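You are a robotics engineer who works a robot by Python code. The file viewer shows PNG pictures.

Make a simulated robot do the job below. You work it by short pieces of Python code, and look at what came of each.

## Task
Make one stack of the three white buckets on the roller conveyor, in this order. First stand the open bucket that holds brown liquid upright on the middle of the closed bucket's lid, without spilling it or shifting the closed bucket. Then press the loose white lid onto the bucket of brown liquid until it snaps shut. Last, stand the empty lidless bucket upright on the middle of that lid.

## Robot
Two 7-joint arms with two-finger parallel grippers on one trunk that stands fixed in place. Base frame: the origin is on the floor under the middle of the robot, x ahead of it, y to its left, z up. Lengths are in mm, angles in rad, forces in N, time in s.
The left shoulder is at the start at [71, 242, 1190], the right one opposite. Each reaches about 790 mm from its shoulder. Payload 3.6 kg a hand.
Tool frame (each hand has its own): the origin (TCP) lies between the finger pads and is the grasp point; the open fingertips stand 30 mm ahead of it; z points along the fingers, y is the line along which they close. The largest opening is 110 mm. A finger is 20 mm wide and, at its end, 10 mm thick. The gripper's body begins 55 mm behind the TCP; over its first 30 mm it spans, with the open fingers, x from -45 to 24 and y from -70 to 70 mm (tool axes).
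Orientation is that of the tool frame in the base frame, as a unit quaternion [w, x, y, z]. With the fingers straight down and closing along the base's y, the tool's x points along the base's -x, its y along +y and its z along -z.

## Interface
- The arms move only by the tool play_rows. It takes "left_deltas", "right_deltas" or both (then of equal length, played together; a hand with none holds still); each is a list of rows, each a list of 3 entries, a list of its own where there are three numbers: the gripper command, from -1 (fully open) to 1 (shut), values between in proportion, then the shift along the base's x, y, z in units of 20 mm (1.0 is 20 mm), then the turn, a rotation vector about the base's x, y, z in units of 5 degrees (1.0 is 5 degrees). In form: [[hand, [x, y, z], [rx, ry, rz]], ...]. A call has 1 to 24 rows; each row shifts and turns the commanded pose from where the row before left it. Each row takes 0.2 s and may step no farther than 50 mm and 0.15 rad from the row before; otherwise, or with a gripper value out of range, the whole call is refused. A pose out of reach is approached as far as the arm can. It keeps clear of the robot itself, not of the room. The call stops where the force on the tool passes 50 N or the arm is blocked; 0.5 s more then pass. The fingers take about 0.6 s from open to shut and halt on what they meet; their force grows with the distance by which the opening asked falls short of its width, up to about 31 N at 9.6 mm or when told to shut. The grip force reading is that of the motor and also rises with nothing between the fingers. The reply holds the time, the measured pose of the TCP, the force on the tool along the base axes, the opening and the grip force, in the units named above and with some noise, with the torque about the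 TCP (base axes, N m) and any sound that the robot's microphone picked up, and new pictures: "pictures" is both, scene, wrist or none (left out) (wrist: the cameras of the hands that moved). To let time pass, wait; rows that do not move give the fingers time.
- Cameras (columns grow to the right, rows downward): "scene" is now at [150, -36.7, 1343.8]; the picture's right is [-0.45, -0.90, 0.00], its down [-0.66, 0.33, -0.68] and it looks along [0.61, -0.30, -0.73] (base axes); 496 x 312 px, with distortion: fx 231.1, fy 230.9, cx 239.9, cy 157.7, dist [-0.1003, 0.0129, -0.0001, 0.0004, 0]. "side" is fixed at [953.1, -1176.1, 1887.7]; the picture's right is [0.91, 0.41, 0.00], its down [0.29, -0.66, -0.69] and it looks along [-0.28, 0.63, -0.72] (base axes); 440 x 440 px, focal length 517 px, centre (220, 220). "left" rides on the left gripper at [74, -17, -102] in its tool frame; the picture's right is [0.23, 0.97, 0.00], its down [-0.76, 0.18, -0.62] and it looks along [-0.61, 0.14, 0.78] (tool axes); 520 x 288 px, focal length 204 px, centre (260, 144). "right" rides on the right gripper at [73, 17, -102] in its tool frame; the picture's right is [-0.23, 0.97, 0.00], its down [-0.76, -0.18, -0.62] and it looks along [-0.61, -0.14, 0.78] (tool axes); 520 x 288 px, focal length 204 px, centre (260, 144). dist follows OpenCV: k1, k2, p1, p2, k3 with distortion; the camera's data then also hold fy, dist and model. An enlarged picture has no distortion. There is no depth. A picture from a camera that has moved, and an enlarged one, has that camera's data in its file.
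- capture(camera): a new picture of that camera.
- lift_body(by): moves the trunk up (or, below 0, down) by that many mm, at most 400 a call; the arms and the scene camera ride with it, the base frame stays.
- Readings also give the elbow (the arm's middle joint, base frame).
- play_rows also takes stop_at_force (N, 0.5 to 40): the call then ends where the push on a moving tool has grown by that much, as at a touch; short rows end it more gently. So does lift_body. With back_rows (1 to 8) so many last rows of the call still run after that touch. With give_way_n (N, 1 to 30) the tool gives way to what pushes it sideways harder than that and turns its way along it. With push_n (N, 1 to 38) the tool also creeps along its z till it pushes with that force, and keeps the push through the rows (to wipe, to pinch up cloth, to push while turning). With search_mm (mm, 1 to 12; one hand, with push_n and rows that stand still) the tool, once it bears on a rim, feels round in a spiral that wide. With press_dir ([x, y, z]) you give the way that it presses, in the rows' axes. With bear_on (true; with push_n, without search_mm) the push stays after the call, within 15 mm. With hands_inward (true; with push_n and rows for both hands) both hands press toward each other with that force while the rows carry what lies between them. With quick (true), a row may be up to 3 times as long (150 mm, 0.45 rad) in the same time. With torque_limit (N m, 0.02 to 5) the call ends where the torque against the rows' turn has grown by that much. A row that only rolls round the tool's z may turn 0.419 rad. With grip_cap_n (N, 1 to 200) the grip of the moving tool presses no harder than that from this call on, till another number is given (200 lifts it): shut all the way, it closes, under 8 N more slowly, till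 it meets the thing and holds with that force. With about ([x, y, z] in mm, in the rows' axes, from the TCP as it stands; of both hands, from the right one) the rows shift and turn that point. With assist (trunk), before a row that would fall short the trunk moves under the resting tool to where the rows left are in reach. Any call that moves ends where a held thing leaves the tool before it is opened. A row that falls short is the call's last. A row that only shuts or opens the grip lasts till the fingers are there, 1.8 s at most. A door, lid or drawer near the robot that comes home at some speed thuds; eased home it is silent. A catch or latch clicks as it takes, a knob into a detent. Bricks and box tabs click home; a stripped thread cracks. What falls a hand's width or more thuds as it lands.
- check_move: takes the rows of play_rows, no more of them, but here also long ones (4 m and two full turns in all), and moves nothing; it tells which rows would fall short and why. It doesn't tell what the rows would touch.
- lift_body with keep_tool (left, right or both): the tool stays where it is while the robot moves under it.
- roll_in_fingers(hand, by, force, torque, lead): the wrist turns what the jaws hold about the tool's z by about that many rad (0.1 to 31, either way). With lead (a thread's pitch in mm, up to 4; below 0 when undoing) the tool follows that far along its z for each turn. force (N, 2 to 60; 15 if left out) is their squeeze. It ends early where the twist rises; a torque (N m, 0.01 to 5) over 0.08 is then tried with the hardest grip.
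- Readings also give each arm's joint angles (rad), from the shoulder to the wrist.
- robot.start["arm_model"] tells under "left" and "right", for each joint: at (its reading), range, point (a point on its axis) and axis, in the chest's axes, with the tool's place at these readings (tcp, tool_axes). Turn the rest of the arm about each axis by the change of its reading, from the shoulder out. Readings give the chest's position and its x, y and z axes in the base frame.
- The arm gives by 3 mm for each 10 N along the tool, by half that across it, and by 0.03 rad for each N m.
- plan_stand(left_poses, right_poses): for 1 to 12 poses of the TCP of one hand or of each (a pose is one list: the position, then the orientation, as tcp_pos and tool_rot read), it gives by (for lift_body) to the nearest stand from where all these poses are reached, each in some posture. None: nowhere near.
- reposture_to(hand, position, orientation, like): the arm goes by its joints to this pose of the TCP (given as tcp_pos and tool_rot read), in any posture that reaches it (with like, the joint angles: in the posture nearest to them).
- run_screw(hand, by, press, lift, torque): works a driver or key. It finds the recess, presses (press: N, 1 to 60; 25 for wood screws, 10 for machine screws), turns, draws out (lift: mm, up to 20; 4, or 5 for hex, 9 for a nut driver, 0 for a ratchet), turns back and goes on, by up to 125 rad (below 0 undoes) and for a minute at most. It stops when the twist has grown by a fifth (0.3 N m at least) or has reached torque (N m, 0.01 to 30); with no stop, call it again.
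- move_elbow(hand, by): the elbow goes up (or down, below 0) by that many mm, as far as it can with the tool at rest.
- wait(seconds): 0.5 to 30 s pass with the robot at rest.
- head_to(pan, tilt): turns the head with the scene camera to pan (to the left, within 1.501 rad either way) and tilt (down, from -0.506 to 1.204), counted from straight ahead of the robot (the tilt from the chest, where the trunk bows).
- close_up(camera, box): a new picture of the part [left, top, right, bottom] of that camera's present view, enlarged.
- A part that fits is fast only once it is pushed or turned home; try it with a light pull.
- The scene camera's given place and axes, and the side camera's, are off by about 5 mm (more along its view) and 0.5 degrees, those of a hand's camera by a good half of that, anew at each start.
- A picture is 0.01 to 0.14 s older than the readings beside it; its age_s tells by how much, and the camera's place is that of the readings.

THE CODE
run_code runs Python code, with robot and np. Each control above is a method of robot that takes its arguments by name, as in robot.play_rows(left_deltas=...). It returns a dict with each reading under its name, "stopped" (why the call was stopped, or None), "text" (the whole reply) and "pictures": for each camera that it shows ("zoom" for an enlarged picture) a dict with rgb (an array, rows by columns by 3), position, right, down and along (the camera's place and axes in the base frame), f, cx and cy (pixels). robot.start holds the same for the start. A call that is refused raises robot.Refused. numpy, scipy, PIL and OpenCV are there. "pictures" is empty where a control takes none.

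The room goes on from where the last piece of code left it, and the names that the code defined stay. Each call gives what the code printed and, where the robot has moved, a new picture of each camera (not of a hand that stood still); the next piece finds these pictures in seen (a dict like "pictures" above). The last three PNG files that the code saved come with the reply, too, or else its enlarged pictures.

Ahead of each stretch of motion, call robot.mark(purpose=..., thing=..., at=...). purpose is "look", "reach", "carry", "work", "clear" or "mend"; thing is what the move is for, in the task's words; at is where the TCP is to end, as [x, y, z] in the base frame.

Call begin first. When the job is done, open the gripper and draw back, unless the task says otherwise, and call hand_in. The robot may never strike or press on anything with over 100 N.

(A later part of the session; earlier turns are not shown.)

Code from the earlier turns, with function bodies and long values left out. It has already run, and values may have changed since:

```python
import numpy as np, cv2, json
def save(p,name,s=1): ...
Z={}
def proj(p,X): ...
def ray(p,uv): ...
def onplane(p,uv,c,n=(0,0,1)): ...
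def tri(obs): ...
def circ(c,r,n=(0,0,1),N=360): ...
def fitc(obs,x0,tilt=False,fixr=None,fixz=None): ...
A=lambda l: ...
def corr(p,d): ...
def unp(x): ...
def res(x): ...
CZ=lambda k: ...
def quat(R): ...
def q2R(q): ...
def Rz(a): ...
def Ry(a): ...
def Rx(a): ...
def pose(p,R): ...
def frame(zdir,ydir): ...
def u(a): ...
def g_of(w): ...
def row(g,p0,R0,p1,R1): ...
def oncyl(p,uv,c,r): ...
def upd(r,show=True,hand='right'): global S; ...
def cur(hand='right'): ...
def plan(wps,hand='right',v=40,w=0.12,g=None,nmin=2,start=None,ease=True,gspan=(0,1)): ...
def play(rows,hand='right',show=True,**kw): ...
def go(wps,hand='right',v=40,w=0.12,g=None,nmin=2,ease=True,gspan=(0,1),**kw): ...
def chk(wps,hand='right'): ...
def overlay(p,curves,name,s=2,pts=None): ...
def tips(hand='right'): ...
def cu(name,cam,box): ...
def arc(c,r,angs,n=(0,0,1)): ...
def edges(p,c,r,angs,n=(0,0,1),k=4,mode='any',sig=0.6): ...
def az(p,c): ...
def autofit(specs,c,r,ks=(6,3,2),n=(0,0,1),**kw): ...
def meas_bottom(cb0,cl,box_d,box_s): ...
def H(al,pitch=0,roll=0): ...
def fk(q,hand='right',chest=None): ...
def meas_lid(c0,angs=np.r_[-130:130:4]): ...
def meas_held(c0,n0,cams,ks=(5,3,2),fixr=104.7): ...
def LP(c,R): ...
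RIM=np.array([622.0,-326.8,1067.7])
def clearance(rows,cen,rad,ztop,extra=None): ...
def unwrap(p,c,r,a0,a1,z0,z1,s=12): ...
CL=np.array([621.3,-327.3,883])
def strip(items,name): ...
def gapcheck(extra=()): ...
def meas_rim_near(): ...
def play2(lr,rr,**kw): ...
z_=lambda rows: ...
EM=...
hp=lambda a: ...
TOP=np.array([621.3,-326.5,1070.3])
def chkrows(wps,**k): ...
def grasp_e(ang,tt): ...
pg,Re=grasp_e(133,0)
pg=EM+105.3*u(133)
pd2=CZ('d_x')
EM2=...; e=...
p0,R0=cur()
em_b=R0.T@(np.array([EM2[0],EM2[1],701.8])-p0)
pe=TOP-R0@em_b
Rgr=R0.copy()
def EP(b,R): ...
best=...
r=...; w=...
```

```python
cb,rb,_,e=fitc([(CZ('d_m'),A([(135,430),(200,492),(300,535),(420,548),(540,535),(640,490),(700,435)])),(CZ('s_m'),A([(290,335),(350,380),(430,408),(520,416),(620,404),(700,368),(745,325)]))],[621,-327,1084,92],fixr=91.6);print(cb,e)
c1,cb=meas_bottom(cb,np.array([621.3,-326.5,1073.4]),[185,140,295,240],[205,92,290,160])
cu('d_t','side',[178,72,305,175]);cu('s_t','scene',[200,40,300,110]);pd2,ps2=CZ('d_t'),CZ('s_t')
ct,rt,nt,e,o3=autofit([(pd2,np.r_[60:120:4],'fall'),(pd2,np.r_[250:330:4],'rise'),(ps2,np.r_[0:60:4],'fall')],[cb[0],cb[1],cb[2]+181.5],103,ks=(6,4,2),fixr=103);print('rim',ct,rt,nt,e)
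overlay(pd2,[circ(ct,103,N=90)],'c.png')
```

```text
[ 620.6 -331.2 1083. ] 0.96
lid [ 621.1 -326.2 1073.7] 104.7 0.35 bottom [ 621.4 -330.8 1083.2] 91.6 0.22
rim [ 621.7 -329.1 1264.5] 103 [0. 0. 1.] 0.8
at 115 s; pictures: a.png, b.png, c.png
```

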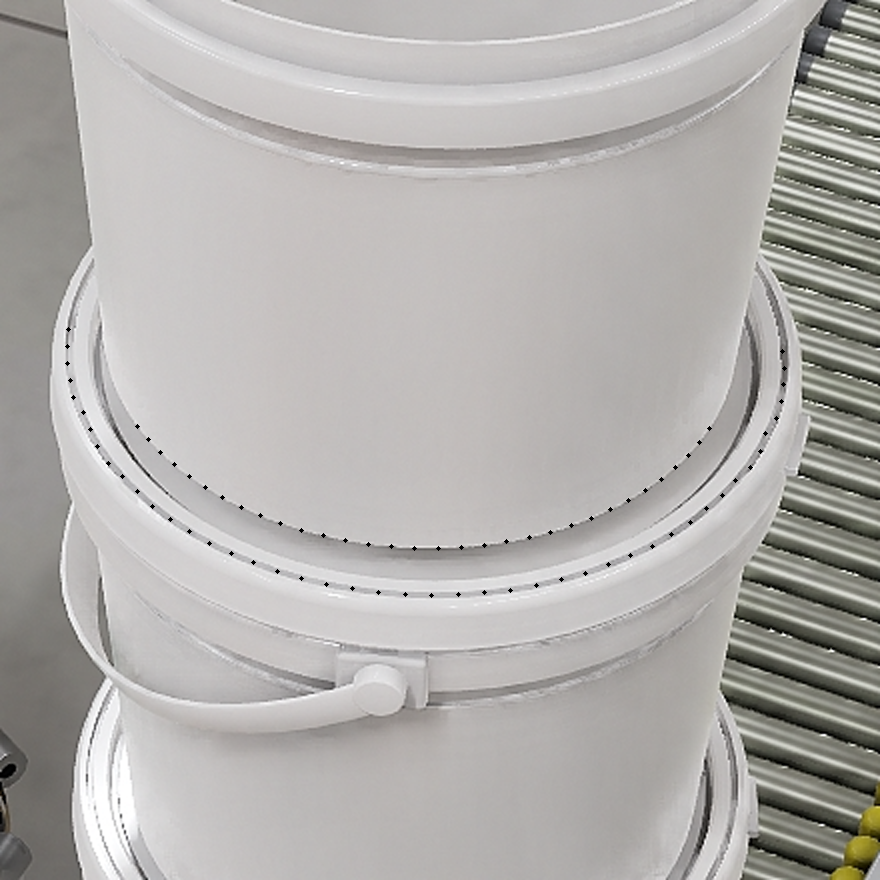

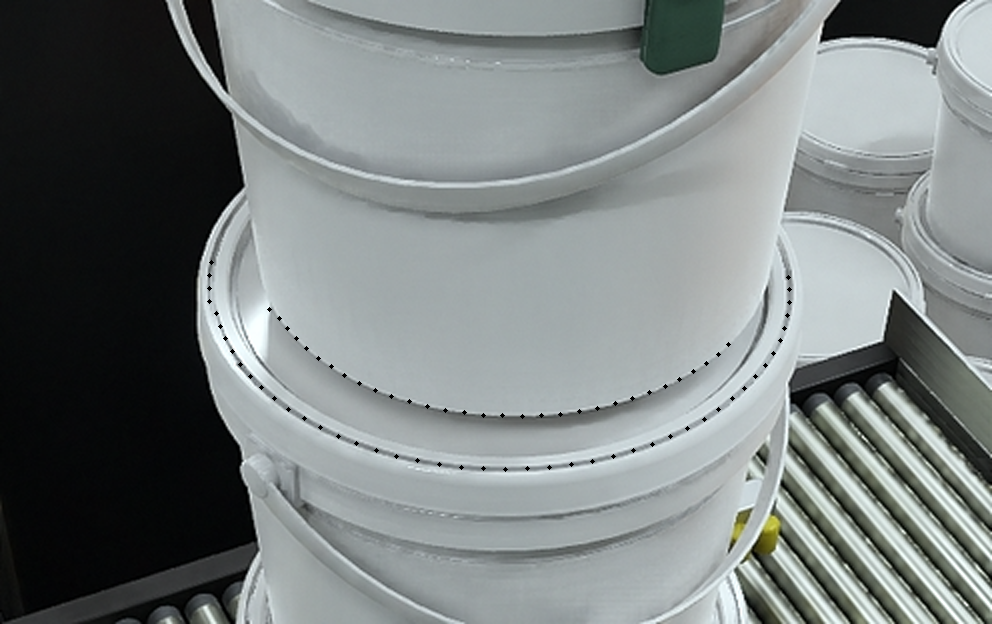

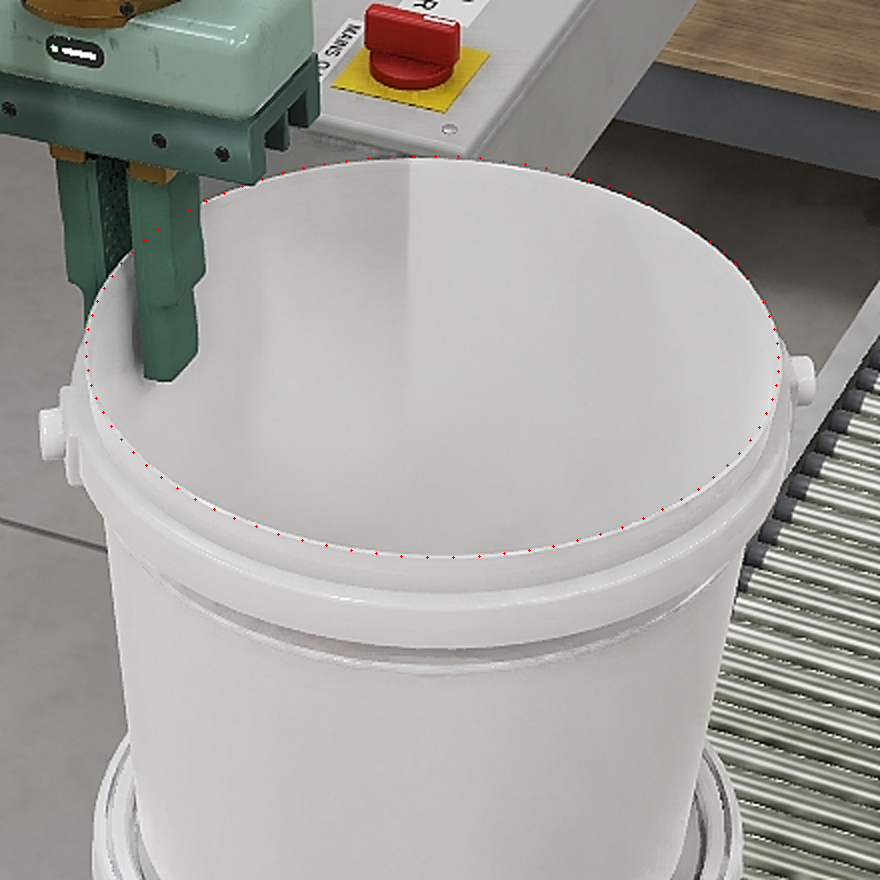

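```python
p0,R0=cur()
play([[1,[-0.2/20,2.0/20,-3/20],[0.25/5,0,0]],[1,[-0.1/20,1.1/20,-3/20],[0.2/5,0,0]]])
c1,cb=meas_bottom(cb+[-0.3,4.4,-6],c1,[185,140,295,240],[205,92,290,160])
if np.linalg.norm((c1-cb)[:2])<2:
    d=(c1-cb)
    r=play([[1,[d[0]/20,d[1]/20,-2/20],[0,0,0]]]+[[1,[0,0,-1.5/20],[0,0,0]]]*8,stop_at_force=4)
    cu('s_m','scene',[205,92,290,160]);cu('d_m','side',[185,140,295,240]);save(Z['s_m'],'a.png',2);save(Z['d_m'],'b.png',2)
```

```text
t 115.4 stopped None | tcp_pos=[518.4, -319.5, 1248.9] tool_rot=[0.017, -0.694, 0.72, -0.02] ft_force=[0.1, 0.6, -1.6] wrist_torque=[0.02, 0.2, -0.02] opening=8.9 finger_force=31.4
    ["right joints allow a turn about the tool's z of: [3.665, -2.443]"]
lid [ 621.1 -326.1 1073.7] 104.8 0.32 bottom [ 621.8 -327.8 1077.6] 91.6 0.2
t 117.5 stopped stopped in row 8 (right hand): the force on the tool changed by as much as was asked; the commanded pose now lies on the row's line, as far along as the tool got | tcp_pos=[518.2, -316.2, 1240.7] tool_rot=[0.021, -0.694, 0.719, -0.021] ft_force=[0.4, 0.1, 0.0] wrist_torque=[-0.04, 0.04, 0.04] opening=8.9 finger_force=30.9
    ["right joints allow a turn about the tool's z of: [3.665, -2.443]", "stopped in row 8 (right hand): the force on the tool changed by as much as was asked; the commanded pose now lies on the row's line, as far along as the tool got"]
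at 117 s; pictures: scene, right, side, a.png, b.png
```

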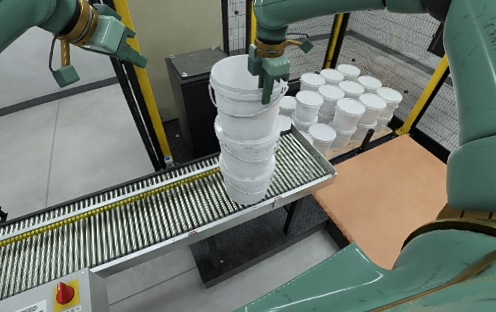

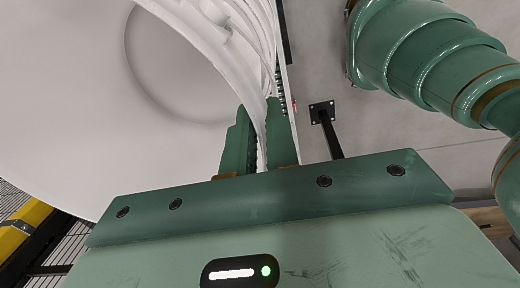

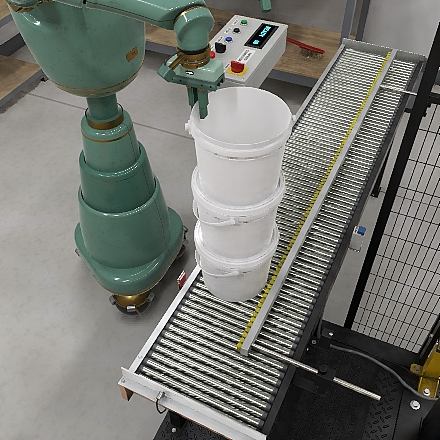

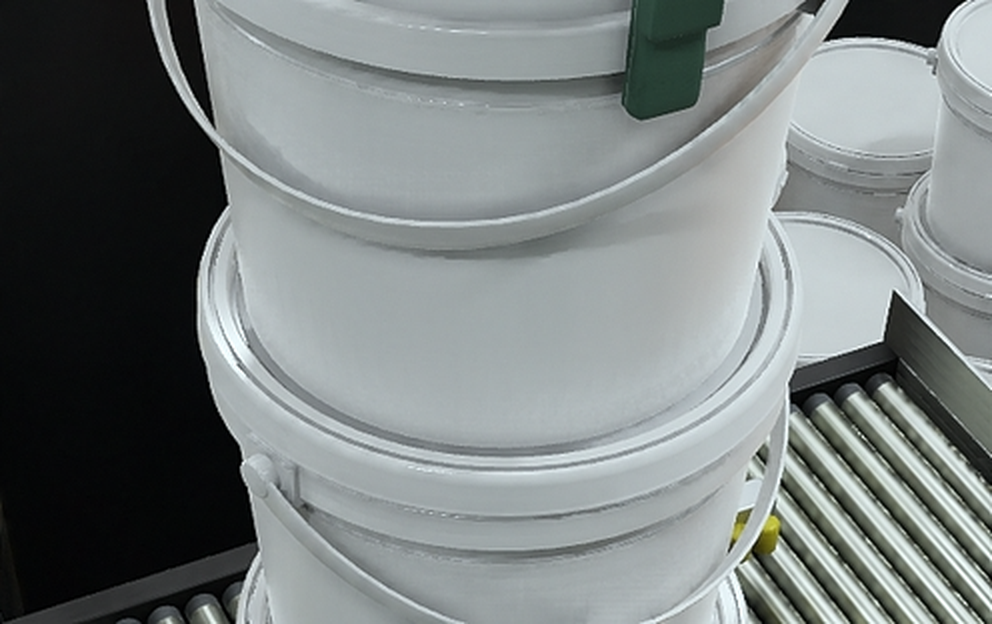

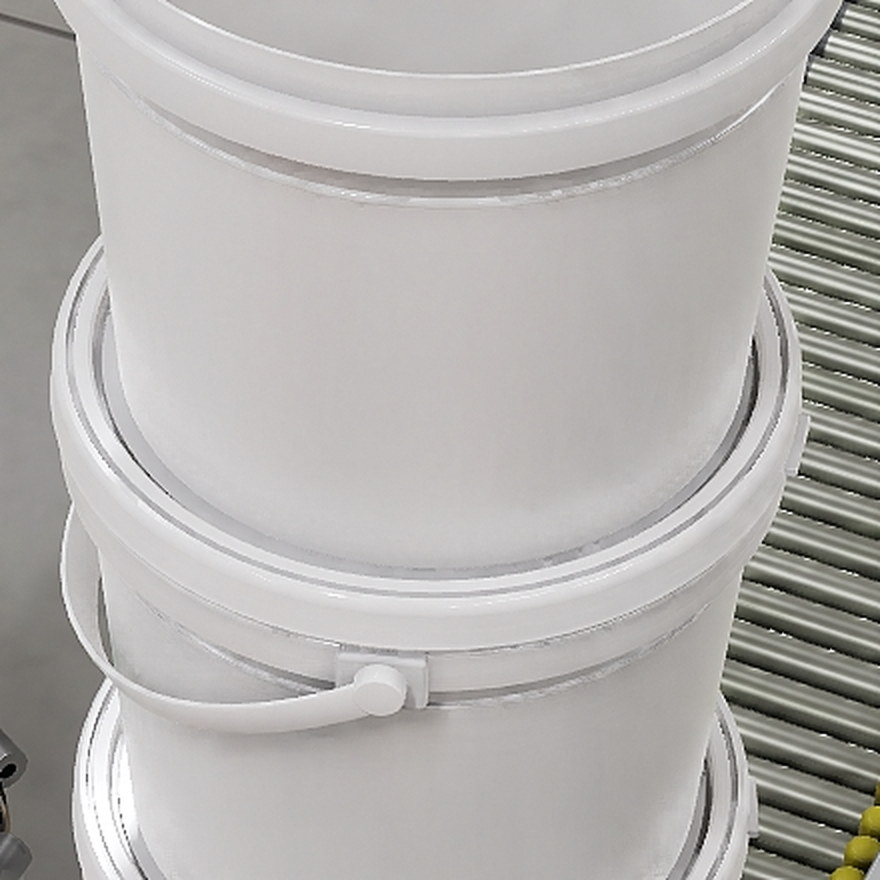

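```python
p0,R0=cur()
pend=np.array([420,-345,1340.])
robot.mark(purpose='clear',thing='empty lidless bucket',at=[float(v) for v in pend])
play([[g_of(18),[0,0,0],[0,0,0]],[g_of(32),[0,0,0],[0,0,0]]])
rr=plan([(p0-R0[:,2]*40,R0),(p0-R0[:,2]*72,R0),(pend,R0)],v=26,g=-1,gspan=(0.55,1))
lr=[[float(1-2*min(1,(i+1)/4)),[0,0,0],[0,0,0]] for i in range(len(rr))]
t_=robot.check_move(left_deltas=lr,right_deltas=rr)['text'];print(t_)
if 'every row' in t_:
    r=play2(lr,rr)
cu('d_t','side',[178,72,305,175]);cu('s_t','scene',[200,40,300,110]);pd2,ps2=CZ('d_t'),CZ('s_t')
ct,rt,nt,e,o3=autofit([(pd2,np.r_[60:90:4,130:180:4],'fall'),(pd2,np.r_[250:330:4],'rise'),(ps2,np.r_[-50:60:4],'fall')],[622,-325,1251],103,ks=(6,4,2),fixr=103);print('top rim',ct,rt,nt,e)
cu('d_all','side',[150,78,330,310]);cu('s_all','scene',[195,45,305,212]);save(Z['d_all'],'a.png',2);save(Z['s_all'],'b.png',2)
cu('d_m','side',[185,140,295,240]);cu('s_m','scene',[205,92,290,160]);pd,ps=CZ('d_m'),CZ('s_m');cl=np.array([621.1,-326.1,1073.7])
print('snapped lid',autofit([(pd,az(pd,cl)+np.arange(-90,91,4),'dark'),(ps,az(ps,cl)+np.arange(-90,91,4),'dark')],cl,104.5,ks=(3,2,2))[:4])
cu('d_m','side',[192,200,282,275]);cu('s_m','scene',[212,135,285,195]);pd,ps=CZ('d_m'),CZ('s_m');cl=np.array([621.3,-327.3,888.6])
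print('closed lid (was 621.3,-327.3,888.6)',autofit([(pd,az(pd,cl)+np.arange(-90,91,4),'dark'),(ps,az(ps,cl)+np.arange(-90,91,4),'dark')],cl,104.5,ks=(3,2,2))[:4])
cu('d_post','side',[205,195,270,235]);strip([('d_prepress',RIM,275,310),('d_post',RIM,275,310),('d_low',CL,275,310)],'c.png')
```

```text
t 118.4 stopped None | tcp_pos=[518.2, -317.4, 1239.7] tool_rot=[0.019, -0.694, 0.72, -0.017] ft_force=[-0.6, 0.9, 0.8] wrist_torque=[0.01, 0.01, -0.03] opening=31.4 finger_force=0.1
    ["right joints allow a turn about the tool's z of: [3.665, -2.443]"]
every row is in reach
t 120.7 stopped None | tcp_pos=[560.7, -40.7, 1371.0] tool_rot=[0.319, 0.428, 0.829, -0.165] ft_force=[0.0, 0.0, 0.5] wrist_torque=[0.0, -0.01, 0.0] opening=109.8 finger_force=0.0
    ["left joints allow a turn about the tool's z of: [3.491, -3.142]", "right joints allow a turn about the tool's z of: [3.84, -2.967]"]
t 120.7 stopped None | tcp_pos=[419.6, -344.0, 1338.8] tool_rot=[0.022, -0.694, 0.719, -0.022] ft_force=[-0.2, 0.3, 0.1] wrist_torque=[0.04, -0.03, 0.0] opening=110.0 finger_force=0.1
    ["left joints allow a turn about the tool's z of: [3.491, -3.142]", "right joints allow a turn about the tool's z of: [3.84, -2.967]"]
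top rim [ 622.3 -325.4 1252.5] 103 [0. 0. 1.] 0.39
snapped lid (array([ 621.1, -326.1, 1073.6]), np.float64(104.7), array([0., 0., 1.]), 0.37)
closed lid (was 621.3,-327.3,888.6) (array([ 621.3, -327.1,  888.8]), np.float64(104.7), array([0., 0., 1.]), 0.42)
at 121 s; pictures: scene, right, left, side, a.png, b.png, c.png
```

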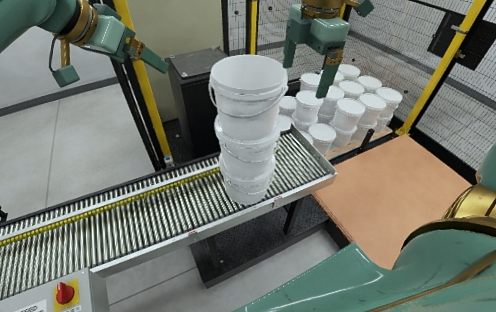

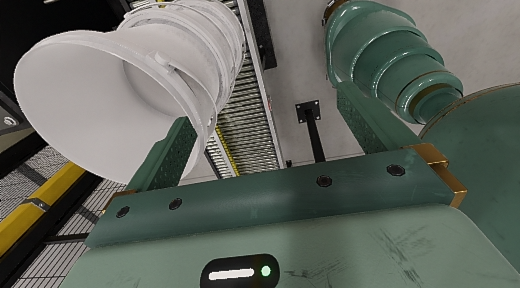

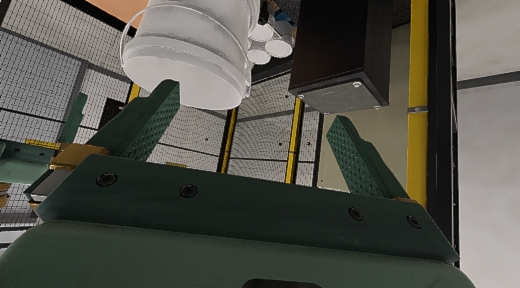

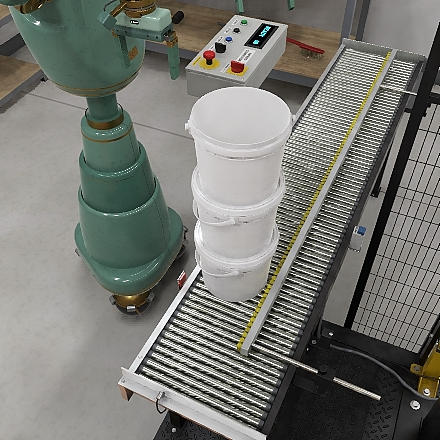

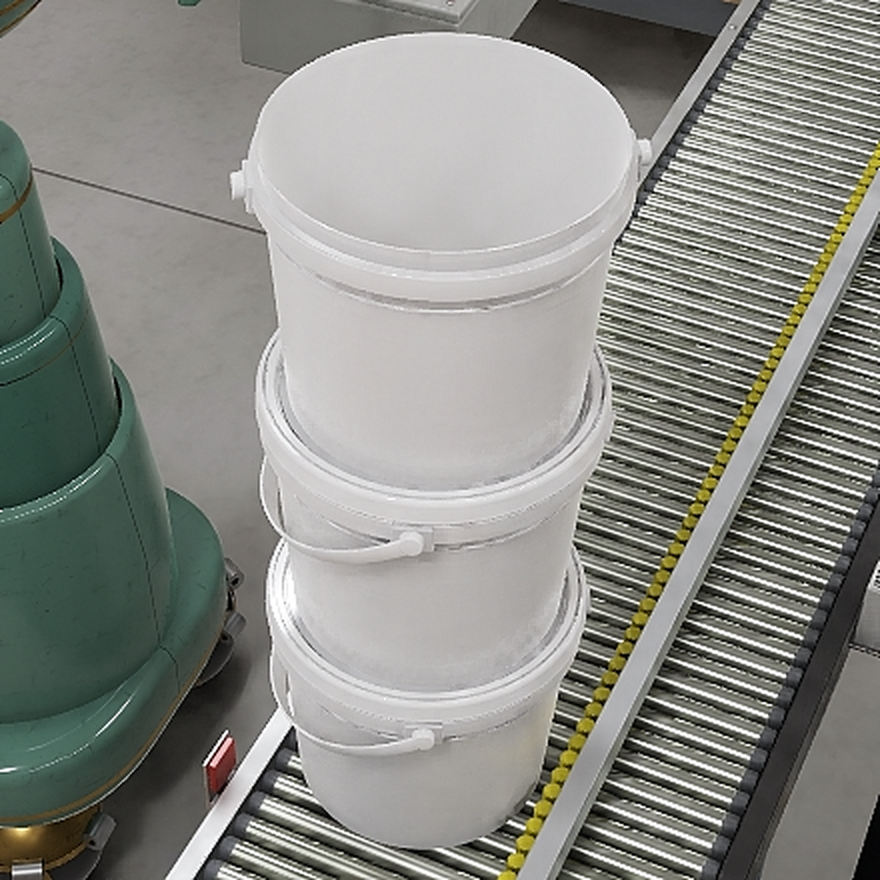

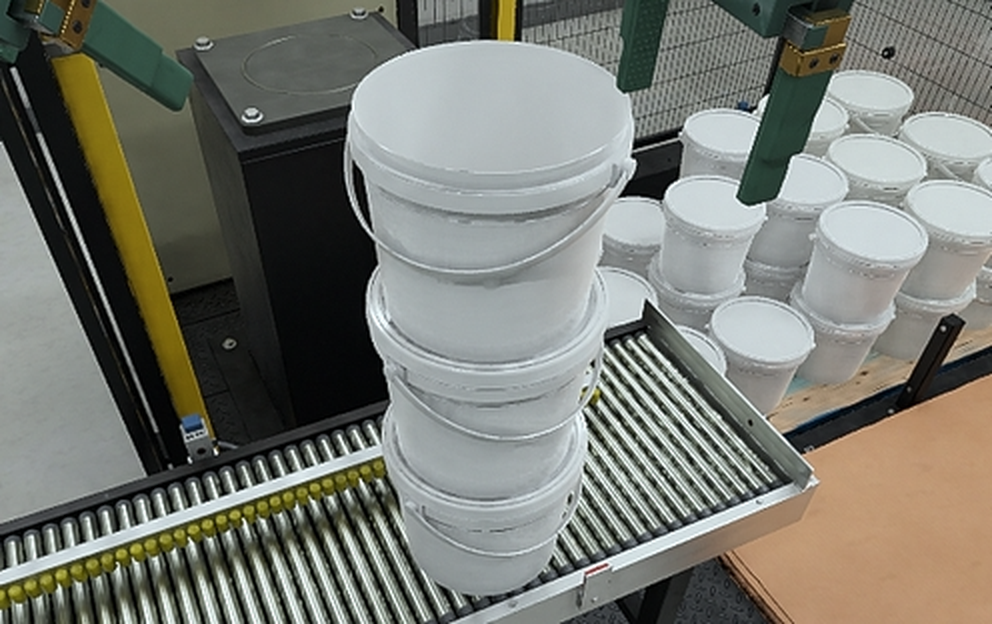

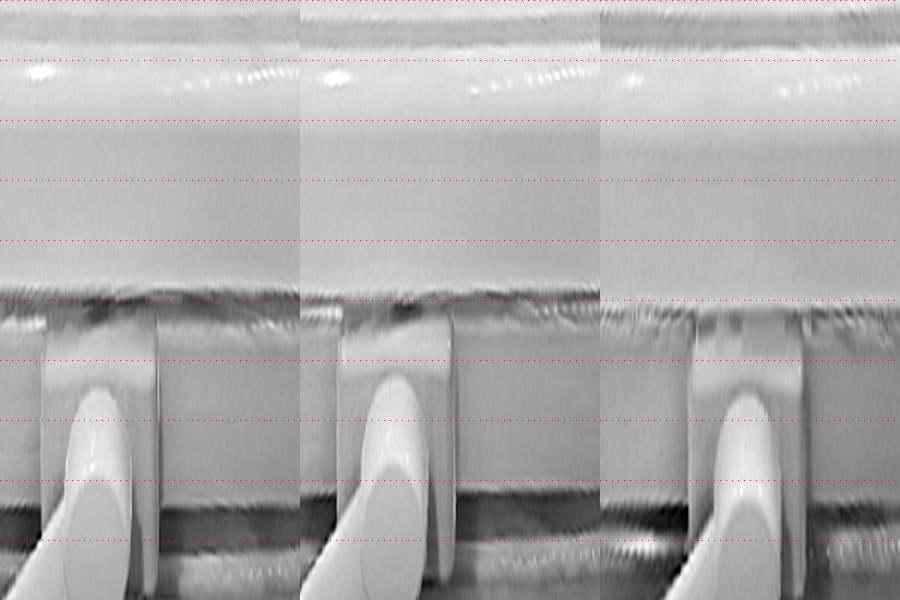

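Request:
hand_in()

```text
Handed in.
```

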